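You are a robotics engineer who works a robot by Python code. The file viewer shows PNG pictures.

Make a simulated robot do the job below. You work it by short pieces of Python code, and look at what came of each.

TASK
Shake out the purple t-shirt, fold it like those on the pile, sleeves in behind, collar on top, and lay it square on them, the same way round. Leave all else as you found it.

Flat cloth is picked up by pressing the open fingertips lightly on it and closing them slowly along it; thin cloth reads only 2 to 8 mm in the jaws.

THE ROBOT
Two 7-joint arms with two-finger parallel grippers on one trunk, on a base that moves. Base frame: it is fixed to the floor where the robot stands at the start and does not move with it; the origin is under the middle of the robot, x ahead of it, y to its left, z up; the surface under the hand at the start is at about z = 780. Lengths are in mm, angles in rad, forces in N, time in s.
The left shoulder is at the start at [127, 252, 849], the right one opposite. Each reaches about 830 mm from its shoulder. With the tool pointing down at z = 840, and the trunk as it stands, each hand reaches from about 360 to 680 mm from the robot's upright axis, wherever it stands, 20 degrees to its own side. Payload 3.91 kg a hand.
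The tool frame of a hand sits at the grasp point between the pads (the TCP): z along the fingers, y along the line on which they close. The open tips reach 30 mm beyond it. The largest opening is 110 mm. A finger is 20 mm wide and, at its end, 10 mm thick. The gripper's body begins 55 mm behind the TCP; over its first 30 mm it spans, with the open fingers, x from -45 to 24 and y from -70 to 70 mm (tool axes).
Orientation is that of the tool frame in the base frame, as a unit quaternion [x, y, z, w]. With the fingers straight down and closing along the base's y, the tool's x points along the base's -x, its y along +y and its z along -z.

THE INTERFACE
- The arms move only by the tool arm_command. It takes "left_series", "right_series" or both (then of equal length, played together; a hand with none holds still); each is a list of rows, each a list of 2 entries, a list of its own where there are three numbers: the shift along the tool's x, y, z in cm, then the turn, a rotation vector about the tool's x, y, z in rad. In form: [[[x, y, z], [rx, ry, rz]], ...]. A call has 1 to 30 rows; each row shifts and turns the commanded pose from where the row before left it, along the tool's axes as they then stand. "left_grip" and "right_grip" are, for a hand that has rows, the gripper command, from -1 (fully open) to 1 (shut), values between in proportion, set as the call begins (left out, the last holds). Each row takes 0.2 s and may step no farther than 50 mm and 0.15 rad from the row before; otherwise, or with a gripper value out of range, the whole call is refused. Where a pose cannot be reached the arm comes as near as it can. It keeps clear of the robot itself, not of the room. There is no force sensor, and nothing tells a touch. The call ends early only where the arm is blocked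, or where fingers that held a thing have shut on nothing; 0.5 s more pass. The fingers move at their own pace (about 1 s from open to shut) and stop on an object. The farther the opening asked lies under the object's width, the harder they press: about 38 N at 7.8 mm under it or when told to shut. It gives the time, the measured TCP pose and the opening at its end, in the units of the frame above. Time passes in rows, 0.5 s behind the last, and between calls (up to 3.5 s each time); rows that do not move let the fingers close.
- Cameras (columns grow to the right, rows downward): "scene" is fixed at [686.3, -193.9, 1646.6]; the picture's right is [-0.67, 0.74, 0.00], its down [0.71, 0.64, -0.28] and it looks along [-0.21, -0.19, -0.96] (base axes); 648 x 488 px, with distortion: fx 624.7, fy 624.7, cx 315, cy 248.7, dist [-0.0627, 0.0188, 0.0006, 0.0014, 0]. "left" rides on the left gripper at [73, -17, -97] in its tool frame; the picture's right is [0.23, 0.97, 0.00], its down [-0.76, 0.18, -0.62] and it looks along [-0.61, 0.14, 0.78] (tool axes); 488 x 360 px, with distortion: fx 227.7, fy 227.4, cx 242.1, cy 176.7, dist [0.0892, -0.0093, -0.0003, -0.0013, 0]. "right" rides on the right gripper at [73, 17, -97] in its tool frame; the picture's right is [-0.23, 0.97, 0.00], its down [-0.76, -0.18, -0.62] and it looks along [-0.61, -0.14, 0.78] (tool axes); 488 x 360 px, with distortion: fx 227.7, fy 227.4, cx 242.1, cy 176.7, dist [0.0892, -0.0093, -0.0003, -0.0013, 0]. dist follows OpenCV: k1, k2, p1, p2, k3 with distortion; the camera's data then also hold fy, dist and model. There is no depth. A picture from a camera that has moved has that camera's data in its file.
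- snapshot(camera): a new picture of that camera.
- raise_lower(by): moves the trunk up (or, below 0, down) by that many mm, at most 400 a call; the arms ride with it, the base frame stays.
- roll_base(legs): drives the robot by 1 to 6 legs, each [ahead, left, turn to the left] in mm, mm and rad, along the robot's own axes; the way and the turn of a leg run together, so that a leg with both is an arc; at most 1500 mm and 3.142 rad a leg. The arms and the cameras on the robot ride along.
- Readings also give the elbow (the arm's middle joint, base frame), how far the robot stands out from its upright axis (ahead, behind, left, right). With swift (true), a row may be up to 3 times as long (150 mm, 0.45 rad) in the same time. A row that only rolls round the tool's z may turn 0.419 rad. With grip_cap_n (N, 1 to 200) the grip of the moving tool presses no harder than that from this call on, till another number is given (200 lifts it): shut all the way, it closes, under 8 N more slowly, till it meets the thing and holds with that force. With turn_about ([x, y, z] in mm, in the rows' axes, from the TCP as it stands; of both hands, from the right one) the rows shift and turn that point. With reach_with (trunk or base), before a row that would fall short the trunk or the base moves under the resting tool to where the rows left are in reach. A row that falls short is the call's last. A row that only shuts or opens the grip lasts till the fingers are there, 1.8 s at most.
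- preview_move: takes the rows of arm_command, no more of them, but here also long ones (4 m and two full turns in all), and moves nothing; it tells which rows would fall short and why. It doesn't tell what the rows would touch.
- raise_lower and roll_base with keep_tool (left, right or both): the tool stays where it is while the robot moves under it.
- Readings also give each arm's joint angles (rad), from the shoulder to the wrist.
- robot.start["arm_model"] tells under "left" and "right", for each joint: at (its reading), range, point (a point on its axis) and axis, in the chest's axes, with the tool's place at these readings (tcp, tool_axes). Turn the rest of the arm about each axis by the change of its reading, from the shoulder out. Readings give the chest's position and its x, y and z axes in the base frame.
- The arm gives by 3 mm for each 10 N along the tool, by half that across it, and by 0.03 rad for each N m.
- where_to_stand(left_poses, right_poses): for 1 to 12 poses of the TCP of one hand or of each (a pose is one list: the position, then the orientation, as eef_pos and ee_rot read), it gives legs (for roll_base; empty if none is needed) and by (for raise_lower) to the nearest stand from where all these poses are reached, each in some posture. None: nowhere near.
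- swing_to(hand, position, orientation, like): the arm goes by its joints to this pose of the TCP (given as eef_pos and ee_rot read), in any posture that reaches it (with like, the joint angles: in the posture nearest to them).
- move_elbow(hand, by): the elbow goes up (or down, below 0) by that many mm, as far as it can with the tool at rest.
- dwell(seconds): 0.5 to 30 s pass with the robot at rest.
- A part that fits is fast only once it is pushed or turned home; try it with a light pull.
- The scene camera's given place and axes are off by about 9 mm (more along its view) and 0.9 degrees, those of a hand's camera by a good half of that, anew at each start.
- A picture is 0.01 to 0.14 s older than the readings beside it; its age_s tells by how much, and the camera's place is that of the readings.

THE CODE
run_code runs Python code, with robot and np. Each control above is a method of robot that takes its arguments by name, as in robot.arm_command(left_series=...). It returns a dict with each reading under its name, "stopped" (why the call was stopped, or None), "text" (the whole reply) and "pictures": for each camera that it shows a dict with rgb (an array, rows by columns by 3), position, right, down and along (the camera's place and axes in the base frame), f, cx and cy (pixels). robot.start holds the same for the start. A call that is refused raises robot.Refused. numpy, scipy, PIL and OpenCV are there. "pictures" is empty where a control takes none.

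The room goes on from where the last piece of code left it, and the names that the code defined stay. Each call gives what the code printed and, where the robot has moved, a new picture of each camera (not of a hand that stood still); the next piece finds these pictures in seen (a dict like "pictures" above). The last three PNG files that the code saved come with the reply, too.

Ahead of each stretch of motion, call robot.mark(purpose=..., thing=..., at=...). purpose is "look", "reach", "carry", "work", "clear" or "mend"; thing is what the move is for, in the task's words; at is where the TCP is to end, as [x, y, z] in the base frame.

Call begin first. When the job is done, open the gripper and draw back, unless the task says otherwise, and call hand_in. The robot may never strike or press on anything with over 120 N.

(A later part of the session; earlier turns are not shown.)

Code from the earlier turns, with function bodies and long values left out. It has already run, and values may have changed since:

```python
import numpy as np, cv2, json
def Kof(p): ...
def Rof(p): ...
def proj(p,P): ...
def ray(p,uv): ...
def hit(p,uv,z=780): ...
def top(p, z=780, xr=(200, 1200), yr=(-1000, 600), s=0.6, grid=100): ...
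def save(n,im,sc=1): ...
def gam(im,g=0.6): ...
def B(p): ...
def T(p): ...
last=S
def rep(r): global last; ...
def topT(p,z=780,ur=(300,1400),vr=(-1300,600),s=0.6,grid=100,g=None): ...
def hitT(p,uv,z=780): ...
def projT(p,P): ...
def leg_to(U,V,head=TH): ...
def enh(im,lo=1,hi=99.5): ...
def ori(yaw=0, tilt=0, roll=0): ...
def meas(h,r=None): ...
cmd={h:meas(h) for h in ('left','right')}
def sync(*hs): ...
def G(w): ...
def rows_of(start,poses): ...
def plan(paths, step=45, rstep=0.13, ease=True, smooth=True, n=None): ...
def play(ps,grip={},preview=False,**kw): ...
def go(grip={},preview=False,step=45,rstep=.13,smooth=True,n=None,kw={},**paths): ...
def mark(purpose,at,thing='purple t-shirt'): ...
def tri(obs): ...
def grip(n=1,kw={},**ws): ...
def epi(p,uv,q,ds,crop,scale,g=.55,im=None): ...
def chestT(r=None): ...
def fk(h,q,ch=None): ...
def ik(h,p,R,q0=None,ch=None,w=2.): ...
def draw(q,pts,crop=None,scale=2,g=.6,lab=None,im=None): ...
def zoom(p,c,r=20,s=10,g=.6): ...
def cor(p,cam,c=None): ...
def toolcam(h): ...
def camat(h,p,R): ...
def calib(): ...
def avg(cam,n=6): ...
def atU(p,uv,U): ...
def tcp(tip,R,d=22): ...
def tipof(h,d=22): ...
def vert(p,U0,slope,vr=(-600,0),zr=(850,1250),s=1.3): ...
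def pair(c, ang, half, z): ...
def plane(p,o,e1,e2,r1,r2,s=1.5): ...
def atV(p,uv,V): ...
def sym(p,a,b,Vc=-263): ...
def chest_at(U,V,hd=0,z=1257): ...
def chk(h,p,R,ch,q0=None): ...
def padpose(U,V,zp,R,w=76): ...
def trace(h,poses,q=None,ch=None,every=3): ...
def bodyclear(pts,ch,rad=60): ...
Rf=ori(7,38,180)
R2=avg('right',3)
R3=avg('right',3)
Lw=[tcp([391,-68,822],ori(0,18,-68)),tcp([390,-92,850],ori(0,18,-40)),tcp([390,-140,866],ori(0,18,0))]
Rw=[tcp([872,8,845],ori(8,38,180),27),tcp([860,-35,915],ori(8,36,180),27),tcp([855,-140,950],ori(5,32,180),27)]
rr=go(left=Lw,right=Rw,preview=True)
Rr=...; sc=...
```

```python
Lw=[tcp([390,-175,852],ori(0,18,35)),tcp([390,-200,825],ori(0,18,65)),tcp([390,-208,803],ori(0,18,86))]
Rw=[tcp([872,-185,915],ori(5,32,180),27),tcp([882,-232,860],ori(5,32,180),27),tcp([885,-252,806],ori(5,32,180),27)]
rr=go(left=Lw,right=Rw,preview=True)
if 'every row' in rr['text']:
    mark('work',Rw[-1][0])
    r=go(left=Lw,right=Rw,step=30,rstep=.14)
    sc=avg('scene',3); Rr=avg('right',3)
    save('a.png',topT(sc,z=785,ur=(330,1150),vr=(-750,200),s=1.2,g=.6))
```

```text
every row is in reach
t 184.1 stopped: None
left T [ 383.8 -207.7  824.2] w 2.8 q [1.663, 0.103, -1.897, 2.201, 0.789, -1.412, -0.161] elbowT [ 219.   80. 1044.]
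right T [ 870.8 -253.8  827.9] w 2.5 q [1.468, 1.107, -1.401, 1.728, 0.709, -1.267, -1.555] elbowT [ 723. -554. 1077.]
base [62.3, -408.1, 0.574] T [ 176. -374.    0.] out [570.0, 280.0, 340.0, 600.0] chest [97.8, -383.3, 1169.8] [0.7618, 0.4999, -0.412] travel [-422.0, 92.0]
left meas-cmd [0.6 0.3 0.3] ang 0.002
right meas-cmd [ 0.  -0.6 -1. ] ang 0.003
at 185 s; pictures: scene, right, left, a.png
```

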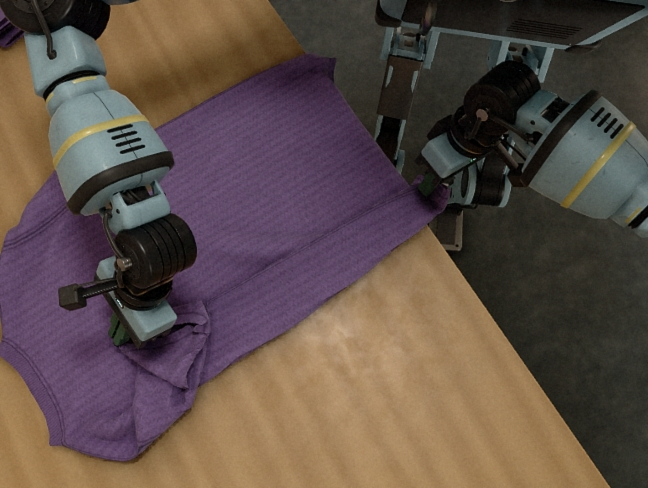

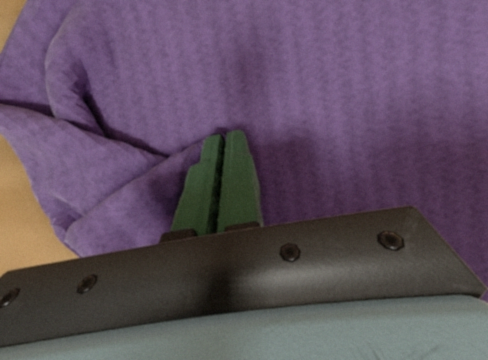

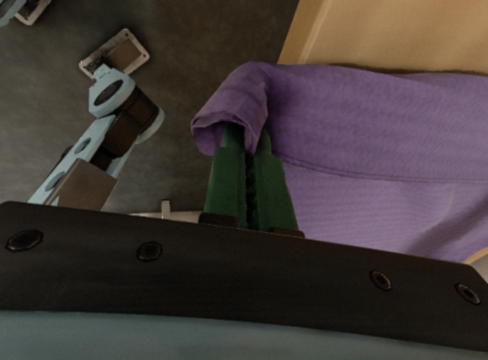

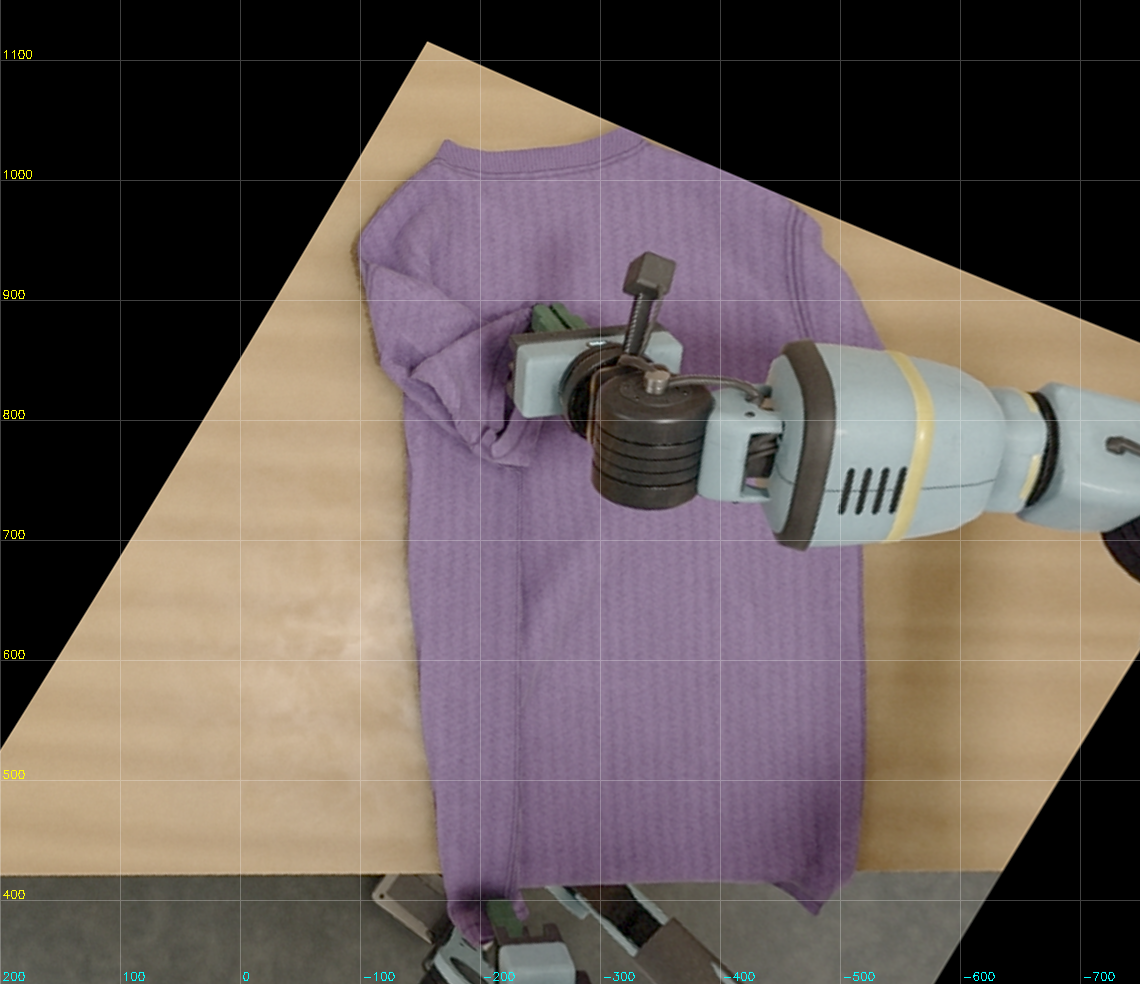

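```python
mark('reach',[925,-100,830])
Rs=ori(12,35,180)
ps=plan(dict(right=[tcp([885,-250,840],ori(5,32,180),27),tcp([915,-180,870],ori(8,34,180),30),tcp([945,-105,850],Rs,30)]),35,.13)
ps['right']=[cmd['right']]*2+ps['right']
r=play(ps,grip={'right':40})
sc=avg('scene',3); Rr=avg('right',4); L=avg('left',3)
save('a.png',topT(Rr,z=790,ur=(840,1080),vr=(-280,20),s=3.5,grid=50,g=.55))
save('b.png',gam(L['rgb'][20:230,150:360],.5),4.5)
```

```text
t 187.3 stopped: None
left T [ 383.9 -207.8  824.6] w 2.8 q [1.667, 0.103, -1.894, 2.204, 0.791, -1.415, -0.157] elbowT [ 219.   80. 1043.]
right T [ 928.9 -108.5  874.1] w 39.7 q [1.656, 0.716, -1.377, 1.194, 0.759, -1.222, -1.871] elbowT [ 723. -419. 1075.]
base [62.3, -408.1, 0.574] T [ 176. -374.    0.] out [720.0, 280.0, 340.0, 520.0] chest [98.1, -382.9, 1168.6] [0.7611, 0.4993, -0.4141] travel [-422.0, 92.0]
right meas-cmd [ 0.7  0.1 -0.5] ang 0.005
at 187 s; pictures: scene, right, a.png, b.png
```

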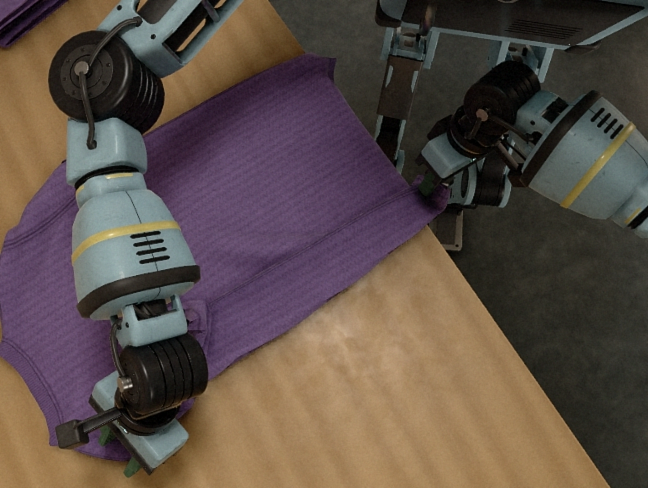

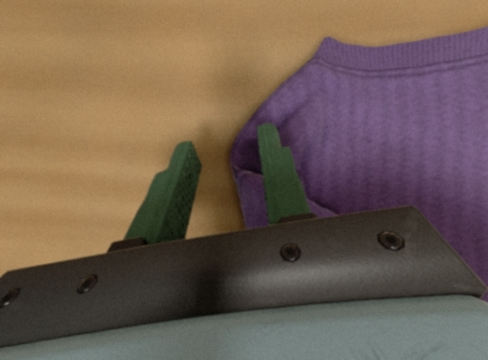

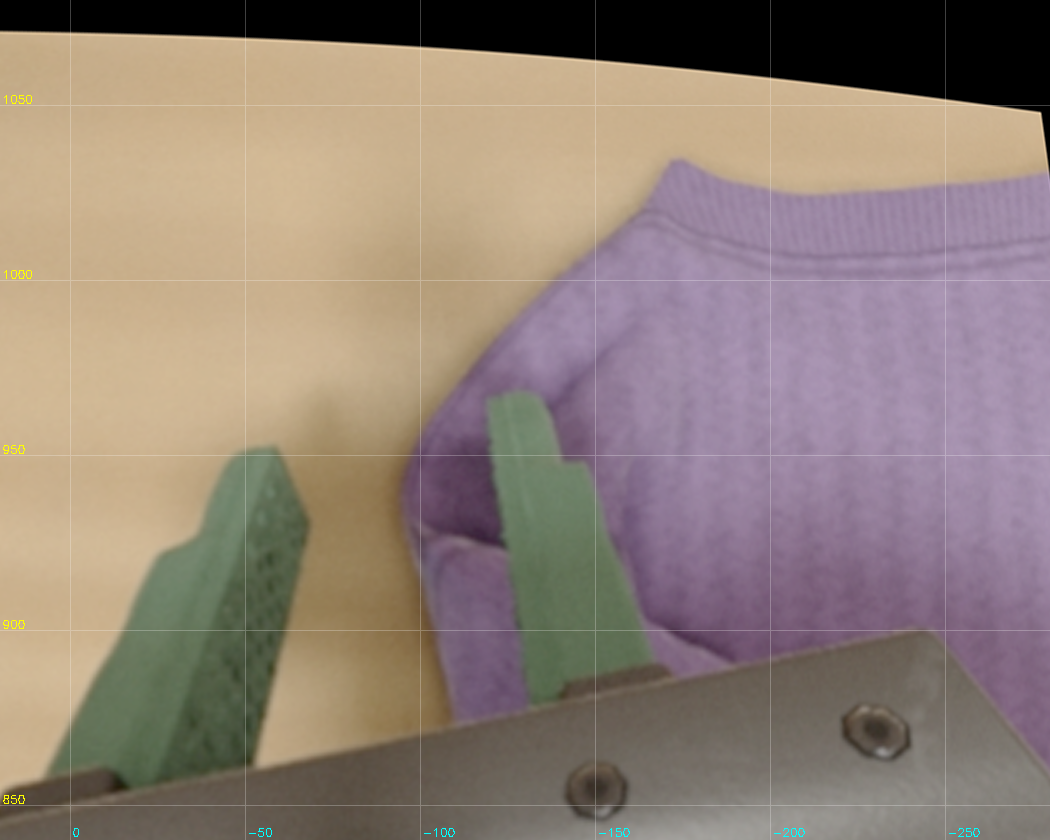

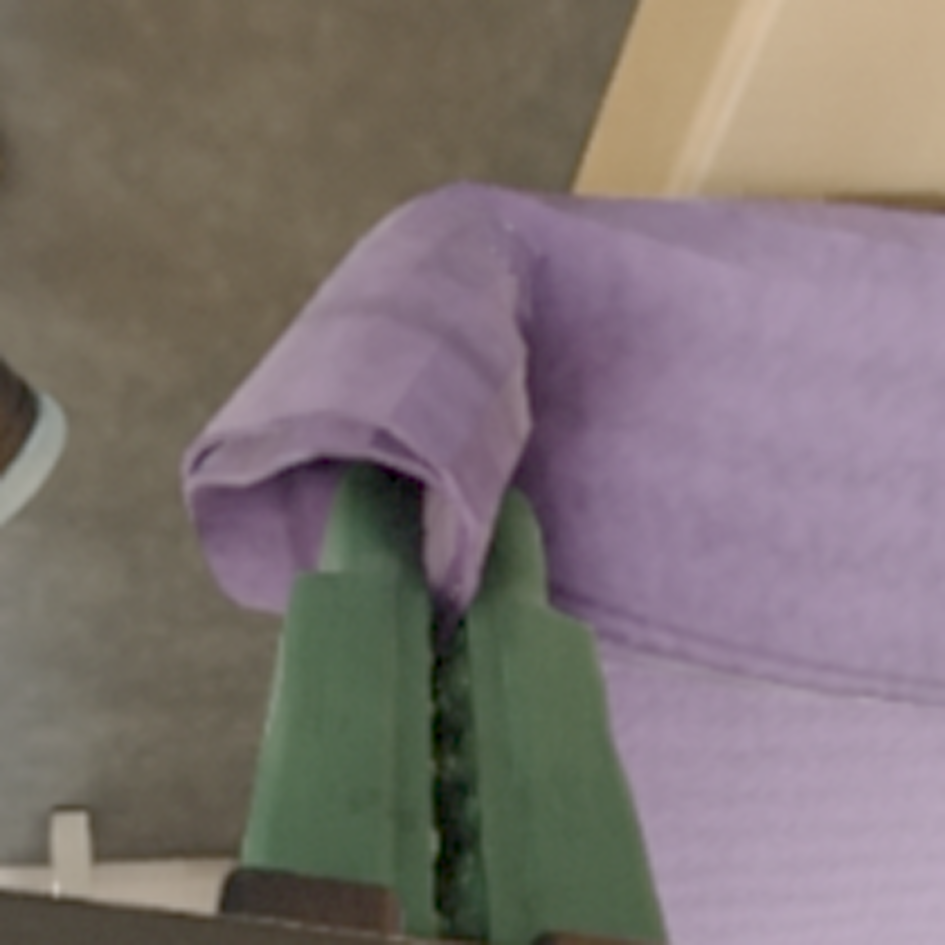

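```python
mark('reach',tcp([946,-103,789],Rs,30)[0])
r=go(right=[tcp([947,-103,812],Rs,30),tcp([946,-103,789],Rs,30)],grip={'right':29},step=18)
R2=avg('right',2)
r=grip(right=0)
R3=avg('right',2)
save('a.png',np.hstack([gam(R2['rgb'][30:250,130:330],.5),gam(R3['rgb'][30:250,130:330],.5)]),3.5)
```

```text
t 188.6 stopped: None
left T [ 383.9 -207.8  824.5] w 2.8 q [1.667, 0.103, -1.894, 2.204, 0.791, -1.415, -0.157] elbowT [ 219.   80. 1043.]
right T [ 929.7 -106.5  813.2] w 28.5 q [1.571, 0.648, -1.391, 1.061, 0.709, -1.101, -1.85] elbowT [ 710. -405. 1048.]
base [62.3, -408.1, 0.574] T [ 176. -374.    0.] out [720.0, 280.0, 340.0, 500.0] chest [98.1, -383.0, 1168.6] [0.761, 0.4994, -0.414] travel [-422.0, 92.0]
right meas-cmd [ 0.6  0.1 -0.4] ang 0.005
t 189.4 stopped: None
left T [ 383.8 -207.8  824.5] w 2.8 q [1.667, 0.103, -1.894, 2.204, 0.791, -1.415, -0.159] elbowT [ 219.   80. 1043.]
right T [ 929.7 -106.3  813.3] w 2.2 q [1.571, 0.648, -1.391, 1.061, 0.709, -1.101, -1.852] elbowT [ 710. -404. 1048.]
base [62.3, -408.1, 0.574] T [ 176. -374.    0.] out [720.0, 280.0, 340.0, 500.0] chest [98.0, -383.1, 1168.6] [0.7611, 0.4994, -0.414] travel [-422.0, 92.0]
right meas-cmd [ 0.5  0.2 -0.3] ang 0.005
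at 190 s; pictures: scene, right, a.png
```

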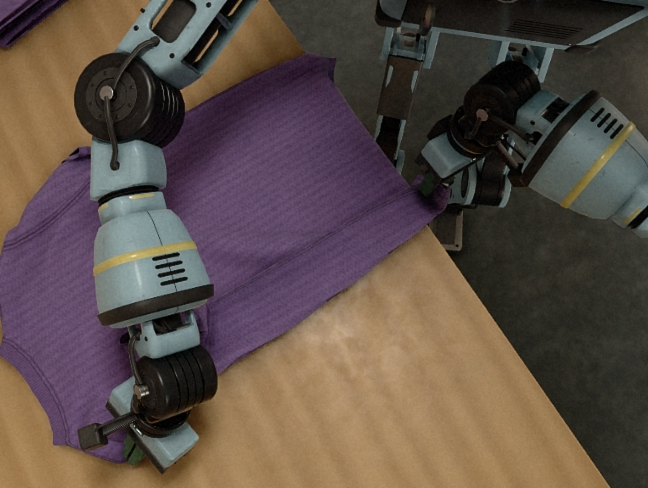

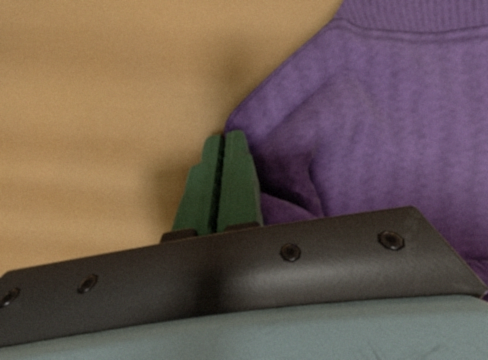

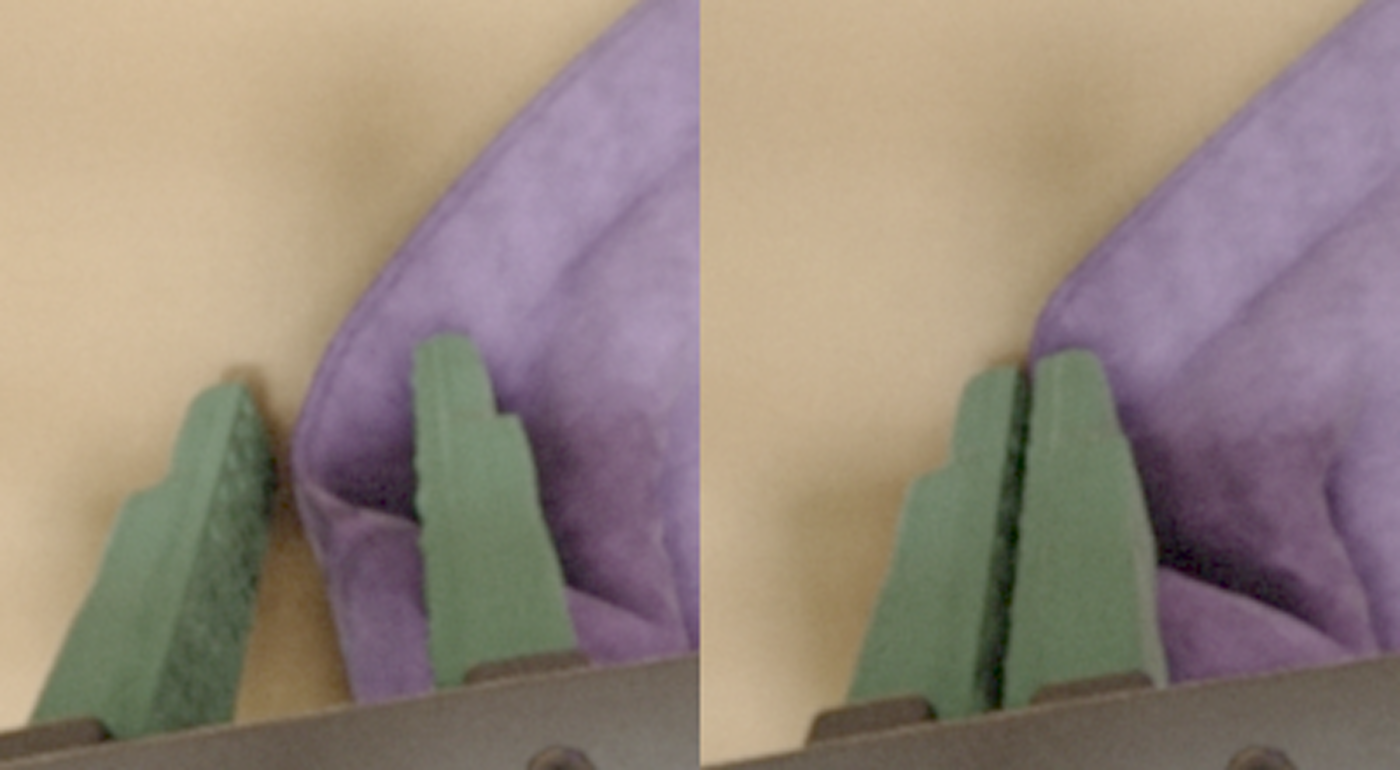

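```python
Rw=[tcp([968,-88,812],ori(12,35,180),28),tcp([992,-100,832],ori(10,35,180),28),tcp([998,-135,828],ori(8,35,180),28),tcp([996,-160,804],ori(5,35,180),28)]
Lw=[tcp([390,-207,802],ori(0,24,88)),tcp([390,-206,800],ori(0,30,88)),tcp([390,-205,798],ori(0,36,88)),tcp([390,-204,796],ori(0,42,88))]
rr=go(left=Lw,right=Rw,preview=True)
if 'every row' in rr['text']:
    mark('work',Rw[-1][0])
    r=go(left=Lw,right=Rw,step=18,rstep=.1)
    sc=avg('scene',3); Rr=avg('right',3)
    save('a.png',topT(sc,z=785,ur=(330,1150),vr=(-750,200),s=1.2,g=.6))
    save('b.png',topT(Rr,z=790,ur=(880,1100),vr=(-330,-30),s=3.2,grid=50,g=.55))
```

```text
every row is in reach
t 192.0 stopped: None
left T [ 375.5 -203.9  813.3] w 2.5 q [1.564, 0.222, -2.098, 2.33, 0.106, -1.374, -0.026] elbowT [ 175.   92. 1008.]
right T [ 980.  -162.2  827.5] w 2.2 q [1.571, 0.733, -1.339, 1.011, 0.744, -1.094, -1.883] elbowT [ 719. -430. 1056.]
base [62.3, -408.1, 0.574] T [ 176. -374.    0.] out [710.0, 280.0, 380.0, 520.0] chest [98.0, -383.1, 1168.6] [0.7611, 0.4994, -0.4139] travel [-422.0, 92.0]
left meas-cmd [0.2 0.1 1. ] ang 0.007
right meas-cmd [ 0.  -0.8  0.6] ang 0.005
at 193 s; pictures: scene, right, left, a.png, b.png
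```

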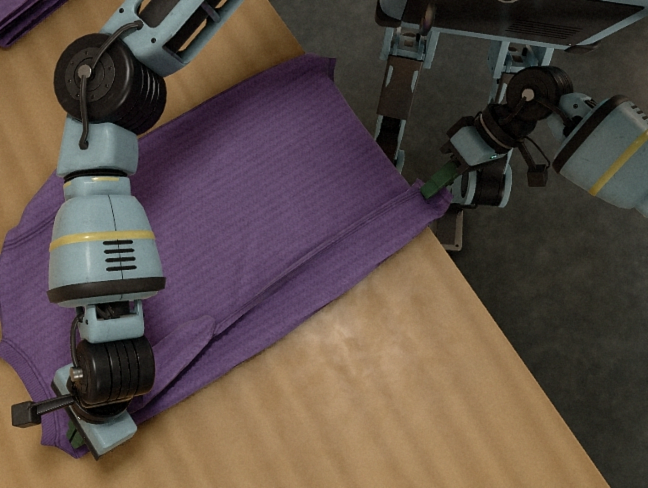

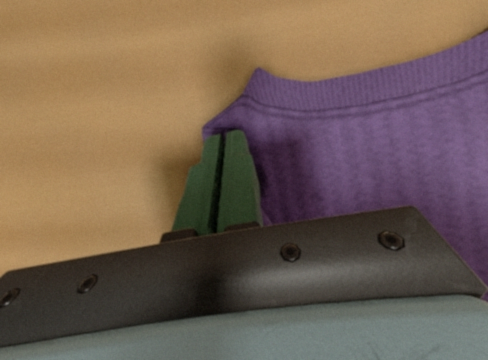

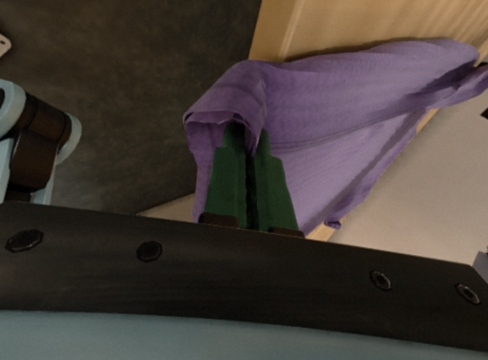

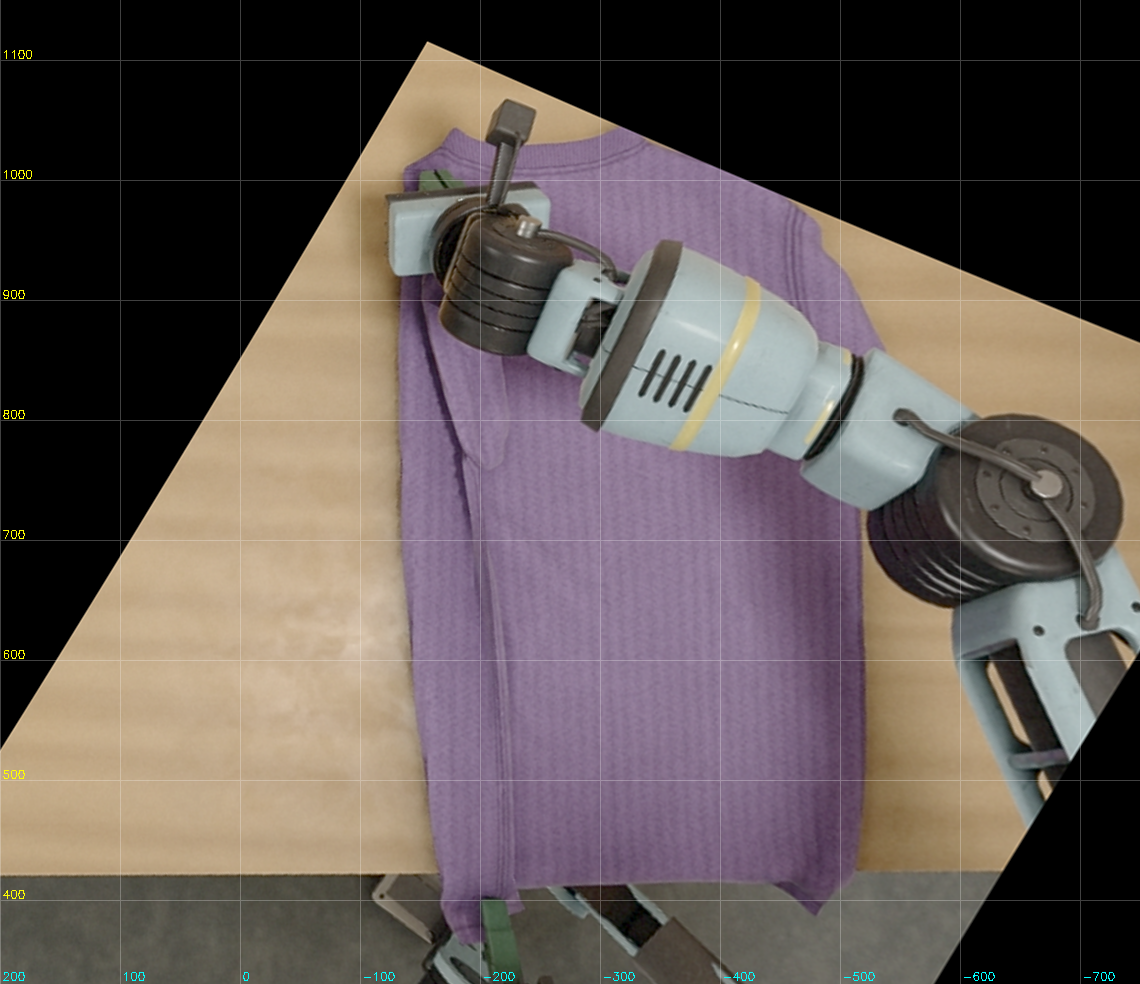

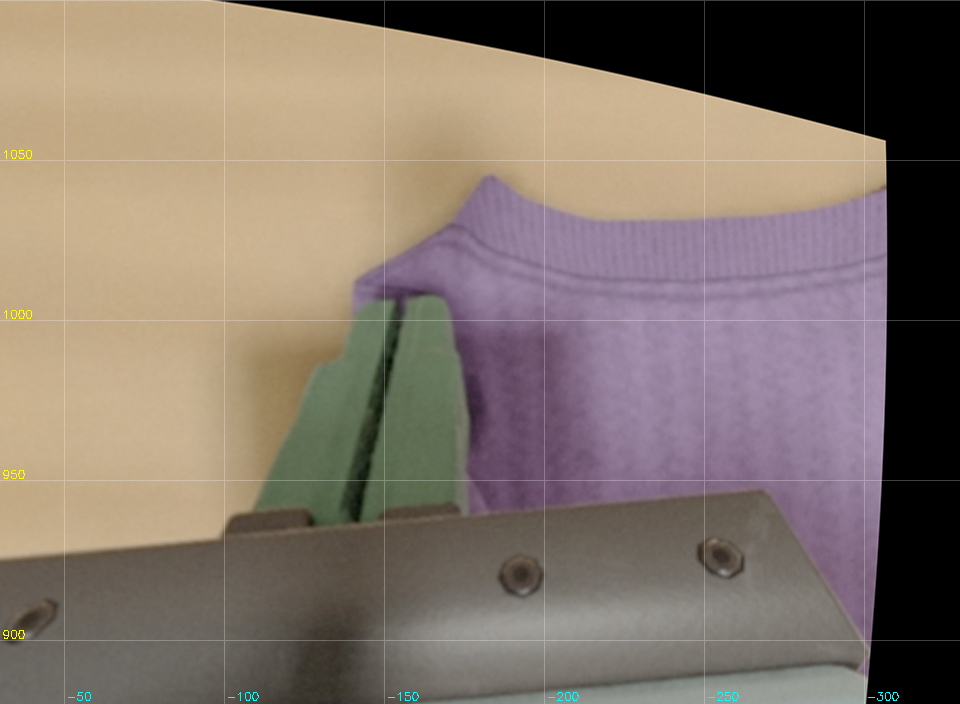

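```python
Rw=[tcp([991,-138,799],ori(5,35,180),28)]; Lw=[tcp([391,-194,791],ori(0,50,88))]
rr=go(left=Lw,right=Rw,preview=True)
if 'every row' in rr['text']:
    mark('work',Rw[-1][0])
    r=go(left=Lw,right=Rw,step=12,rstep=.08)
    Rl=cmd['left'][1]; Rq=cmd['right'][1]
    ps=plan(dict(left=[tcp([368,-196,803],Rl),tcp([345,-190,830],ori(0,42,88)),tcp([350,-150,900],ori(0,28,80))],right=[tcp([988,-138,825],Rq,28),tcp([960,-160,880],Rq,28),tcp([880,-230,960],ori(10,33,180),28)]),35,.13)
    for h in ps: ps[h]=[cmd[h]]*2+ps[h]
    rr=play(ps,preview=True)
    if 'every row' in rr['text']:
        mark('clear',ps['right'][-1][0])
        r=play(ps,grip={'left':30,'right':24})
        sc=avg('scene',3); Rr=avg('right',3)
        save('a.png',topT(sc,z=785,ur=(330,1150),vr=(-750,200),s=1.2,g=.6))
        save('b.png',topT(Rr,z=790,ur=(740,1100),vr=(-450,-30),s=2.4,grid=50,g=.55))
```

```text
every row is in reach
t 193.8 stopped: None
left T [ 373.5 -194.5  806. ] w 2.5 q [1.527, 0.278, -2.178, 2.316, -0.15, -1.332, 0.037] elbowT [154.  97. 998.]
right T [ 975.2 -139.7  822. ] w 2.2 q [1.578, 0.656, -1.342, 0.923, 0.735, -1.084, -1.888] elbowT [ 712. -407. 1053.]
base [62.3, -408.1, 0.574] T [ 176. -374.    0.] out [720.0, 280.0, 400.0, 500.0] chest [97.8, -383.2, 1169.1] [0.7615, 0.4996, -0.4128] travel [-422.0, 92.0]
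left meas-cmd [-0.6 -0.5  0.9] ang 0.003
right meas-cmd [ 0.2 -0.3  0.1] ang 0.004
left hand would fall short: row 6, 7, 8, 9, 10 (row 6: joint 4 at its end (1 is at the shoulder); short by 17.0 mm and 0.07 rad; the last pose is in reach with the trunk moved by 50.0 mm; with reach_with the robot looks for a place from which the rows are in reach)
at 194 s; pictures: scene, right, left
```

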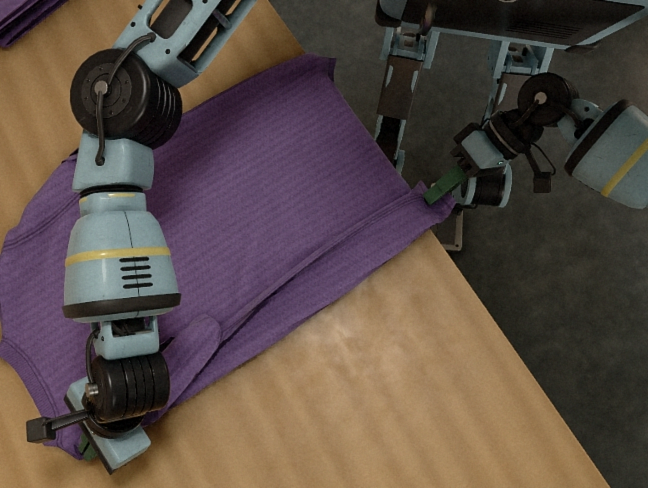

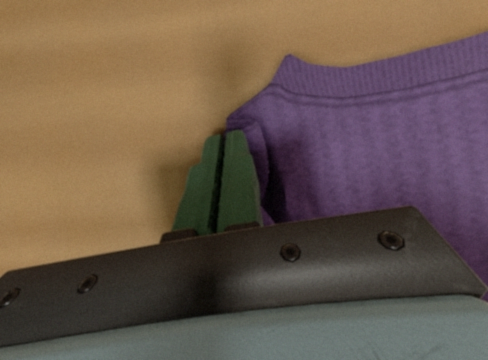

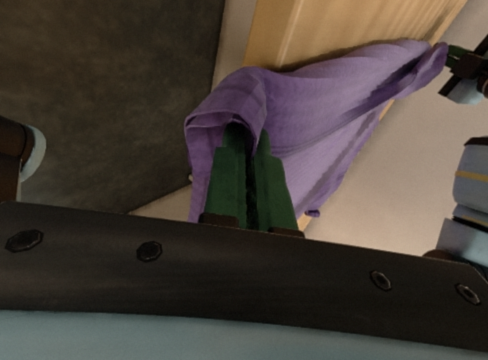

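```python
sc=avg('scene',4); Rr=avg('right',4); L=avg('left',4)
save('a.png',topT(sc,z=785,ur=(330,1100),vr=(-560,0),s=1.4,g=.55))
save('b.png',gam(Rr['rgb'][20:240,150:370],.5),4.5)
save('c.png',gam(L['rgb'][10:190,260:488],.5),4.5)
print(tipof('right',28),tipof('left'))
```

```text
[ 991. -138.  799.] [ 391. -194.  791.]
at 194 s; pictures: a.png, b.png, c.png
```

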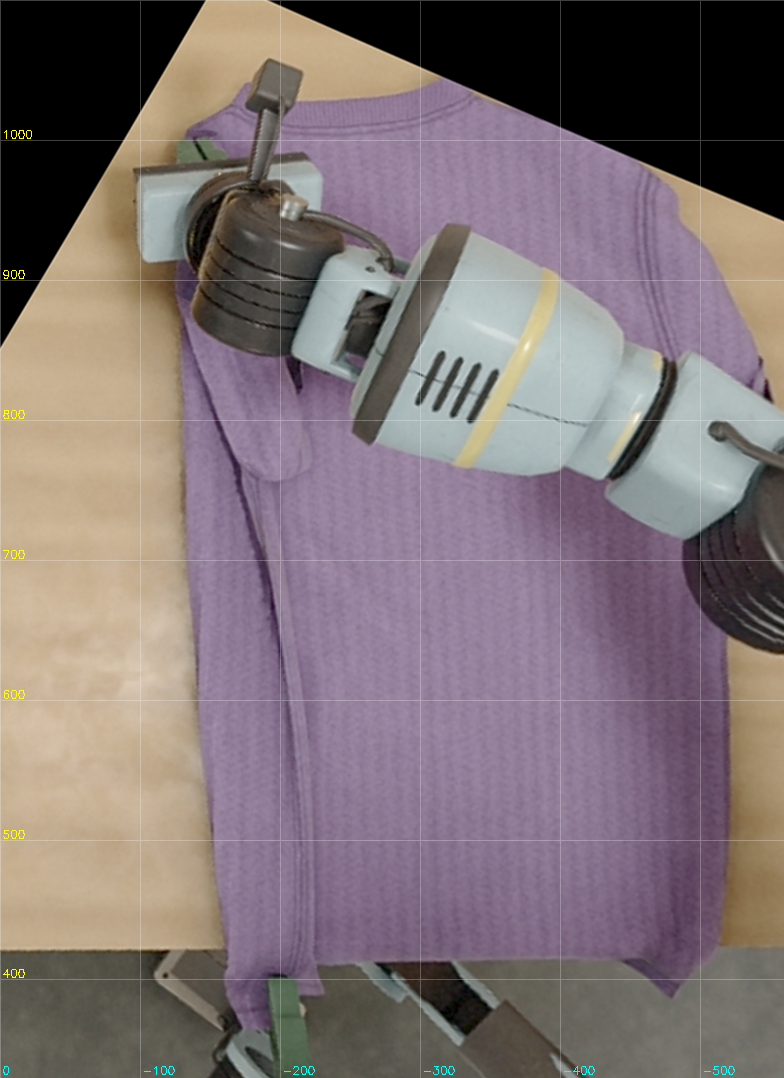

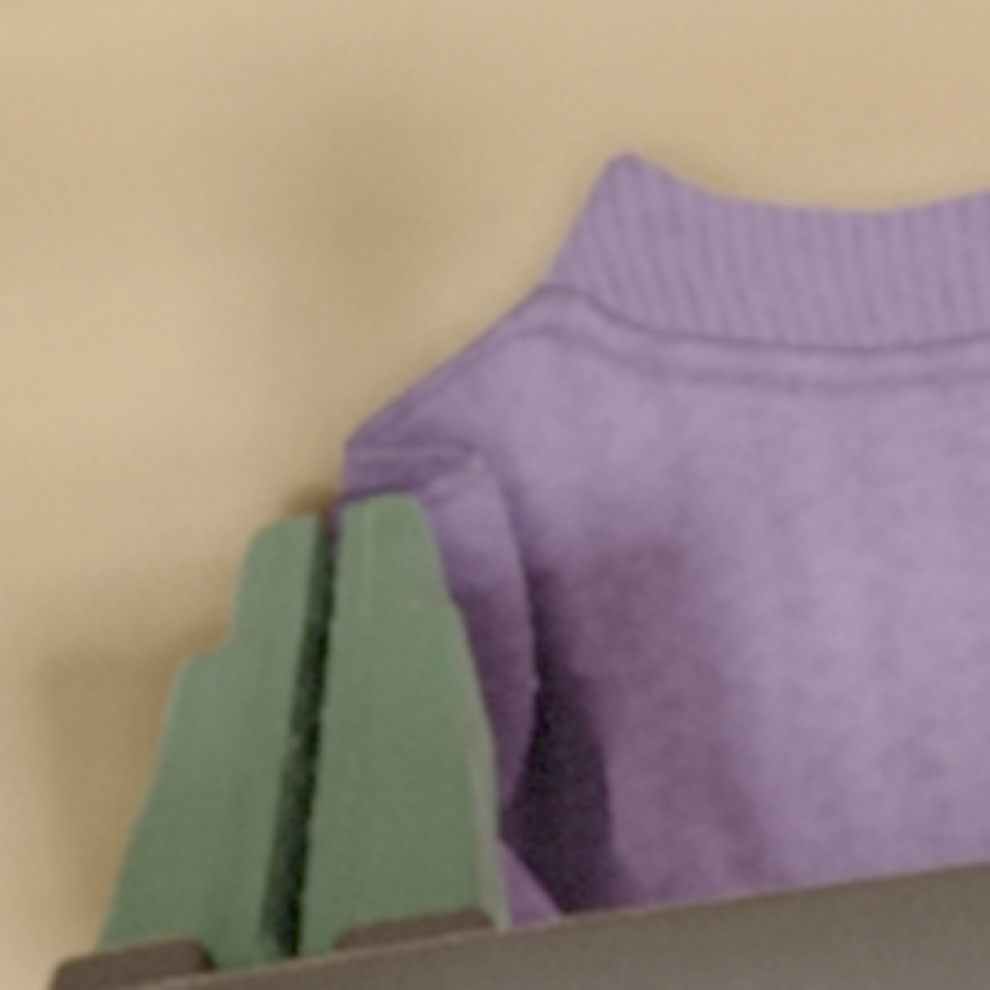

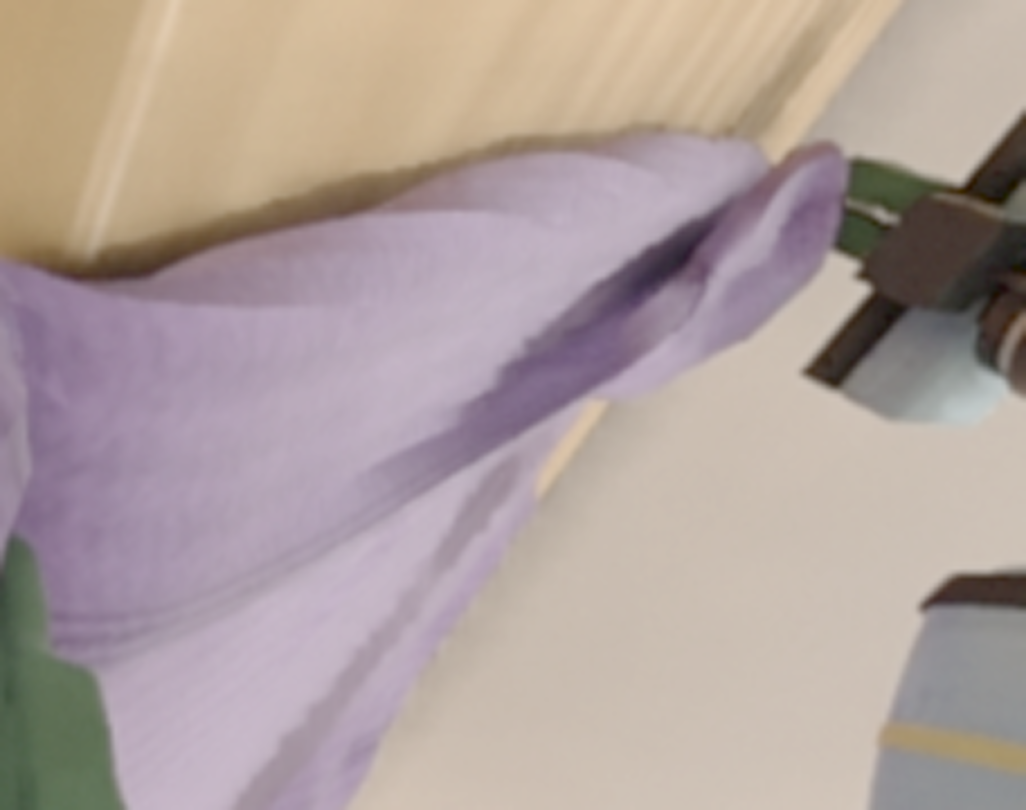

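```python
Rq=ori(5,35,180); Rl=cmd['left'][1]
mark('work',tcp([990,-158,800],Rq,28)[0])
r=go(right=[tcp([991,-150,806],Rq,28),tcp([989,-160,800],Rq,28)],step=12)
ps=plan(dict(left=[tcp([368,-194,810],ori(0,48,88)),tcp([368,-180,850],ori(0,30,85)),tcp([400,-130,900],ori(0,15,70))],right=[tcp([986,-160,828],Rq,28),tcp([950,-190,885],Rq,28),tcp([860,-260,970],ori(10,30,180),28)]),35,.13)
for h in ps: ps[h]=[cmd[h]]*2+ps[h]
rr=play(ps,preview=True)
if 'every row' in rr['text']:
    mark('clear',ps['right'][-1][0])
    r=play(ps,grip={'left':30,'right':24})
    sc=avg('scene',3); Rr=avg('right',3)
    save('a.png',topT(sc,z=785,ur=(330,1100),vr=(-560,0),s=1.4,g=.55))
    save('b.png',topT(Rr,z=790,ur=(740,1100),vr=(-480,-60),s=2.4,grid=50,g=.55))
```

```text
t 195.2 stopped: None
left T [ 373.6 -194.5  806.1] w 2.5 q [1.529, 0.278, -2.176, 2.32, -0.147, -1.333, 0.035] elbowT [155.  97. 997.]
right T [ 972.9 -161.3  823.1] w 2.2 q [1.578, 0.742, -1.381, 1.04, 0.75, -1.093, -1.845] elbowT [ 720. -432. 1057.]
base [62.3, -408.1, 0.574] T [ 176. -374.    0.] out [710.0, 280.0, 400.0, 520.0] chest [98.1, -383.1, 1168.6] [0.761, 0.4994, -0.414] travel [-422.0, 92.0]
right meas-cmd [-0.1  0.1  0.2] ang 0.006
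every row is in reach
t 202.8 stopped: None
left T [ 394.2 -129.6  921.9] w 29.4 q [1.84, 0.305, -1.634, 2.257, 1.154, -1.457, -0.122] elbowT [ 176.  129. 1108.]
right T [ 846.  -262.4  994.3] w 24.2 q [1.733, 1.243, -1.264, 1.972, 0.995, -1.564, -1.751] elbowT [ 726. -585. 1134.]
base [62.3, -408.1, 0.574] T [ 176. -374.    0.] out [550.0, 280.0, 390.0, 630.0] chest [98.0, -383.1, 1169.0] [0.7613, 0.4996, -0.4133] travel [-422.0, 92.0]
left meas-cmd [-0.1  0.4  0.6] ang 0.005
right meas-cmd [-0.2 -0.   0.1] ang 0.004
at 203 s; pictures: scene, right, left, a.png, b.png
```

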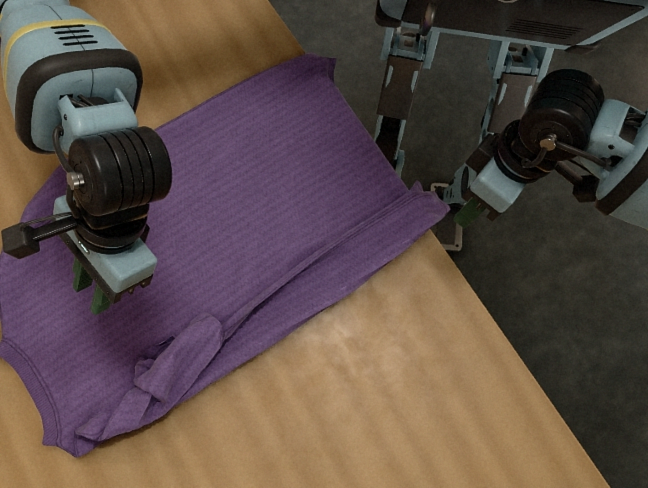

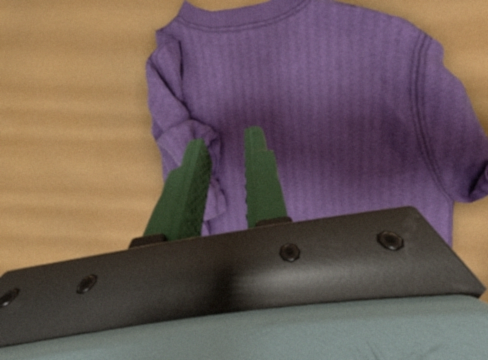

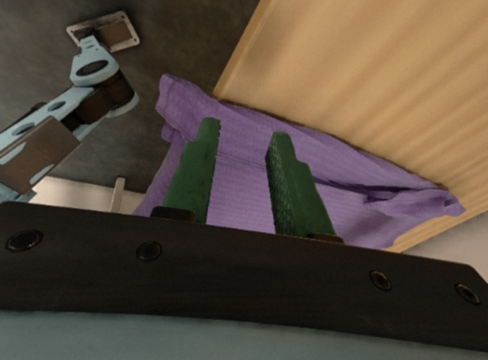

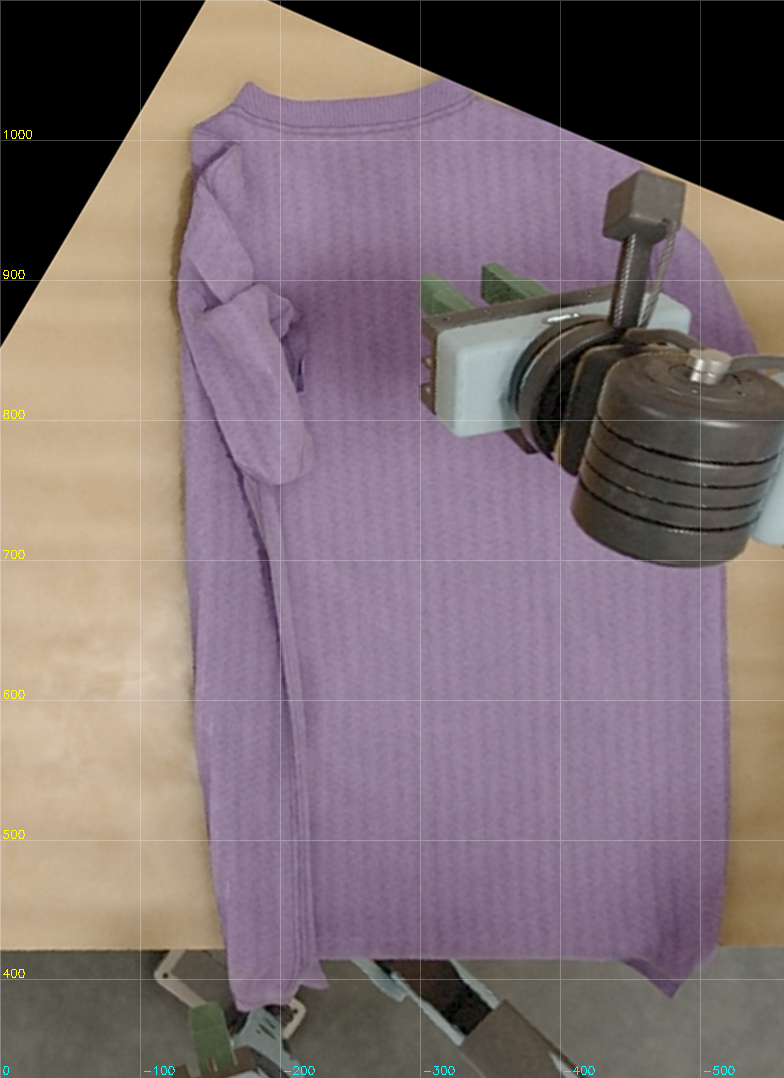

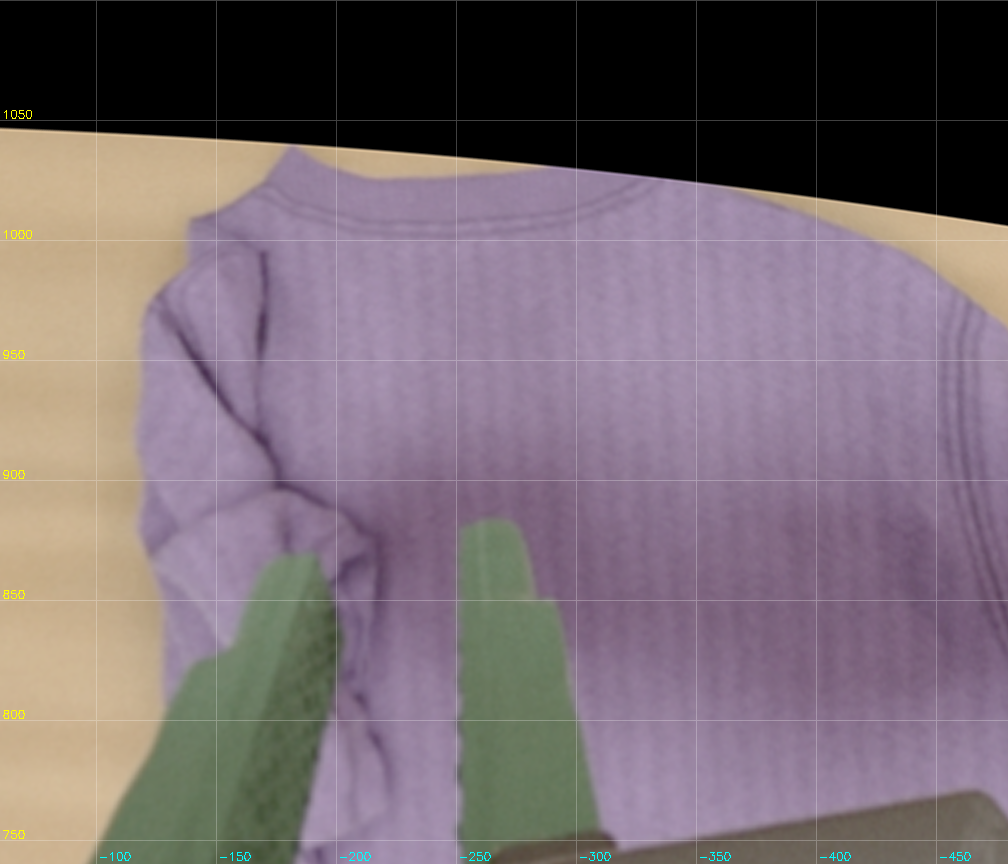

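```python
import inspect
ps=avg('scene',8); pl=avg('left',4); pr=avg('right',4)
save('a.png',topT(ps,782,(330,1130),(-750,50),1.2,50,g=.6))
save('b.png',np.hstack([gam(pl['rgb']),gam(pr['rgb'])]),1.5)
save('c.png',gam(ps['rgb']),1.5)
rep(last)
```

```text
t 202.8 stopped: None
left T [ 394.2 -129.6  921.9] w 29.4 q [1.84, 0.305, -1.634, 2.257, 1.154, -1.457, -0.122] elbowT [ 176.  129. 1108.]
right T [ 846.  -262.4  994.3] w 24.2 q [1.733, 1.243, -1.264, 1.972, 0.995, -1.564, -1.751] elbowT [ 726. -585. 1134.]
base [62.3, -408.1, 0.574] T [ 176. -374.    0.] out [550.0, 280.0, 390.0, 630.0] chest [98.0, -383.1, 1169.0] [0.7613, 0.4996, -0.4133] travel [-422.0, 92.0]
at 203 s; pictures: a.png, b.png, c.png
```

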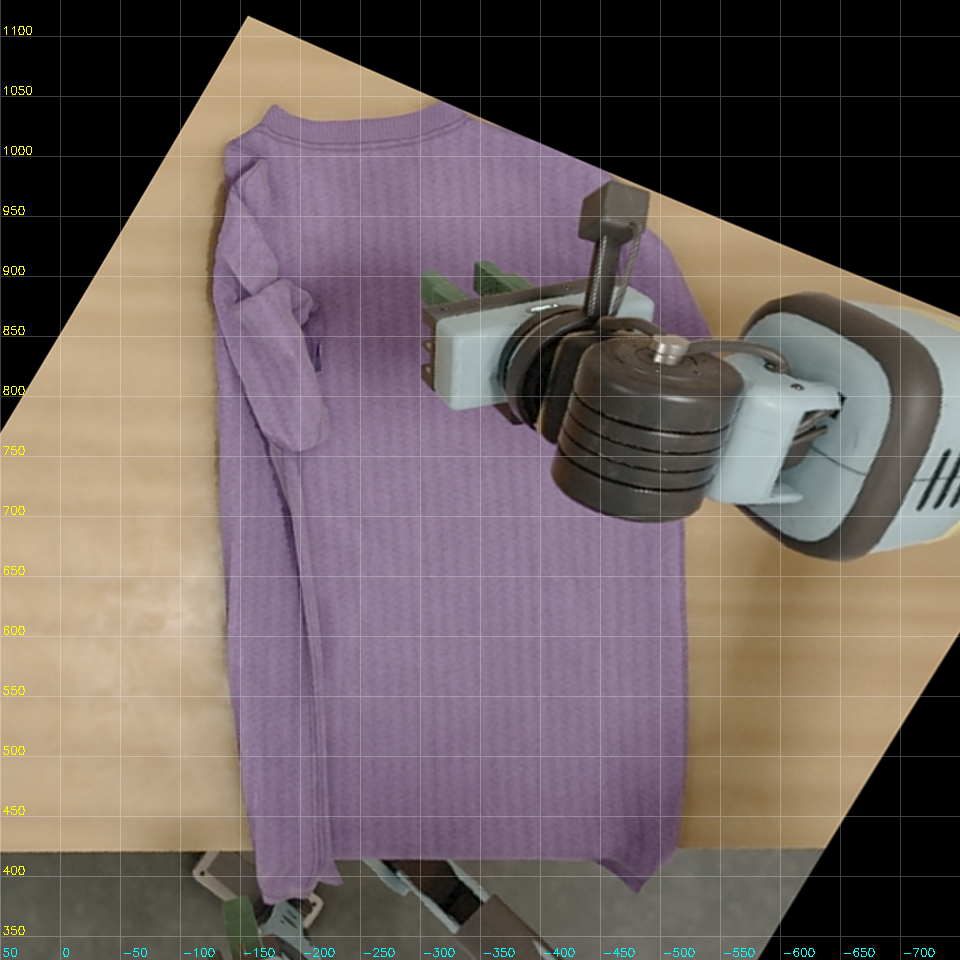

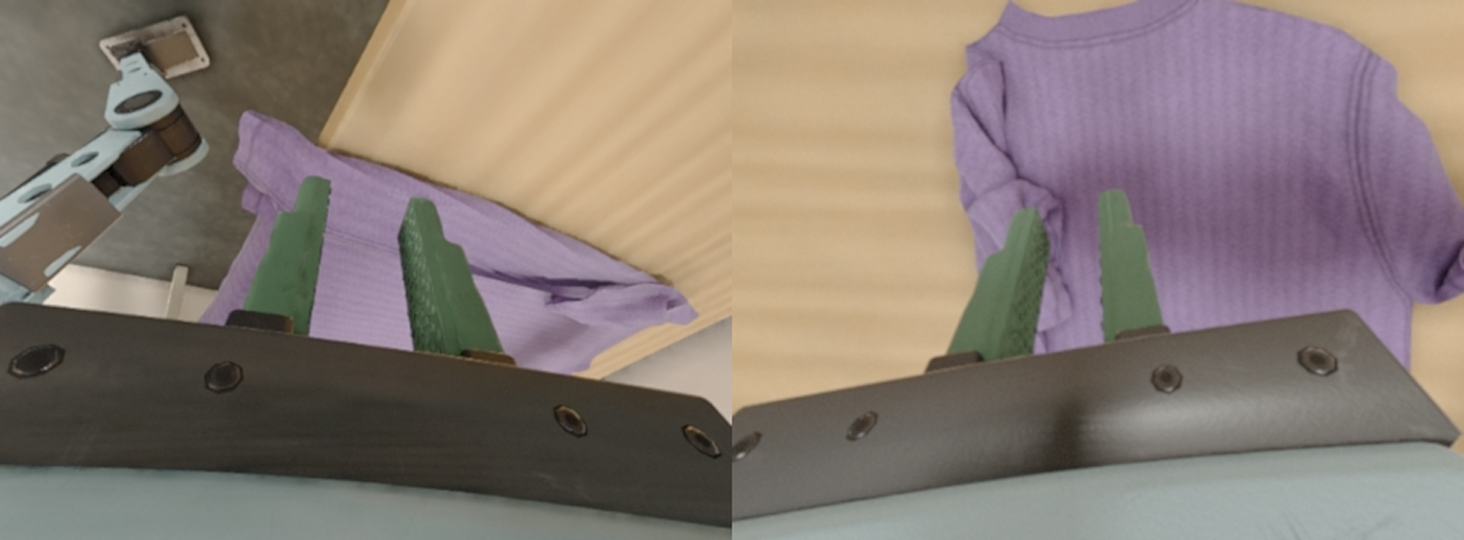

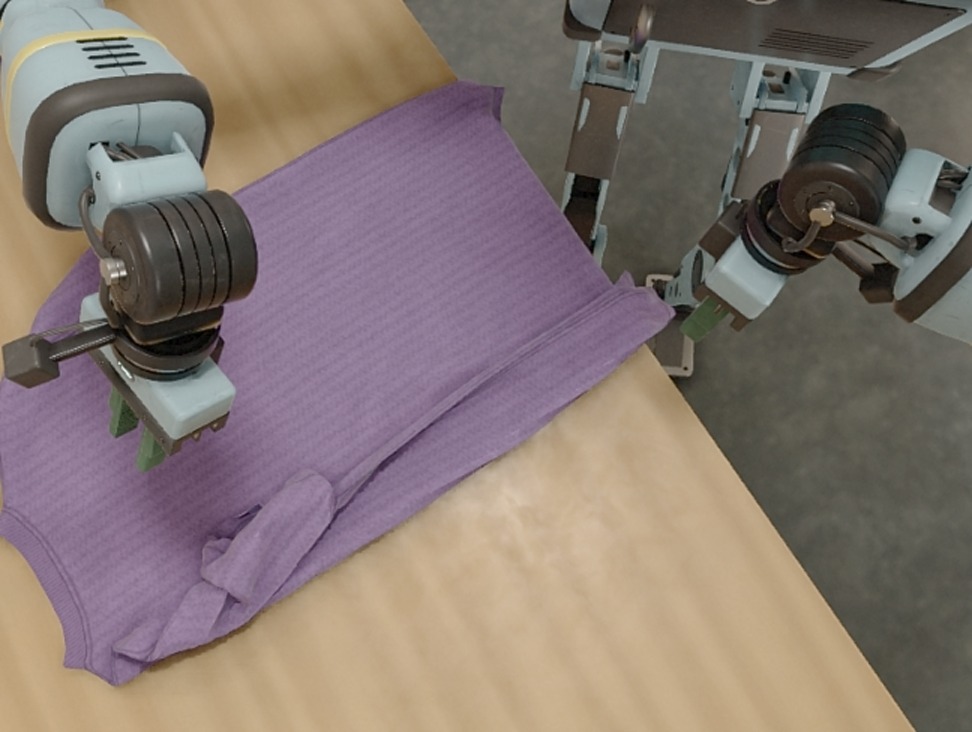

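```python
a=topT(ps,790,(720,1060),(-300,-90),3,50,g=.6)
b=topT(pr,790,(720,1060),(-300,-90),3,50,g=.6)
save('a.png',np.hstack([a,b]))
save('b.png',topT(pr,783,(720,1080),(-620,-90),2,50,g=.6))
save('c.png',enh(ps['rgb'][290:470,50:250]),5)
```

```text
at 203 s; pictures: a.png, b.png, c.png
```

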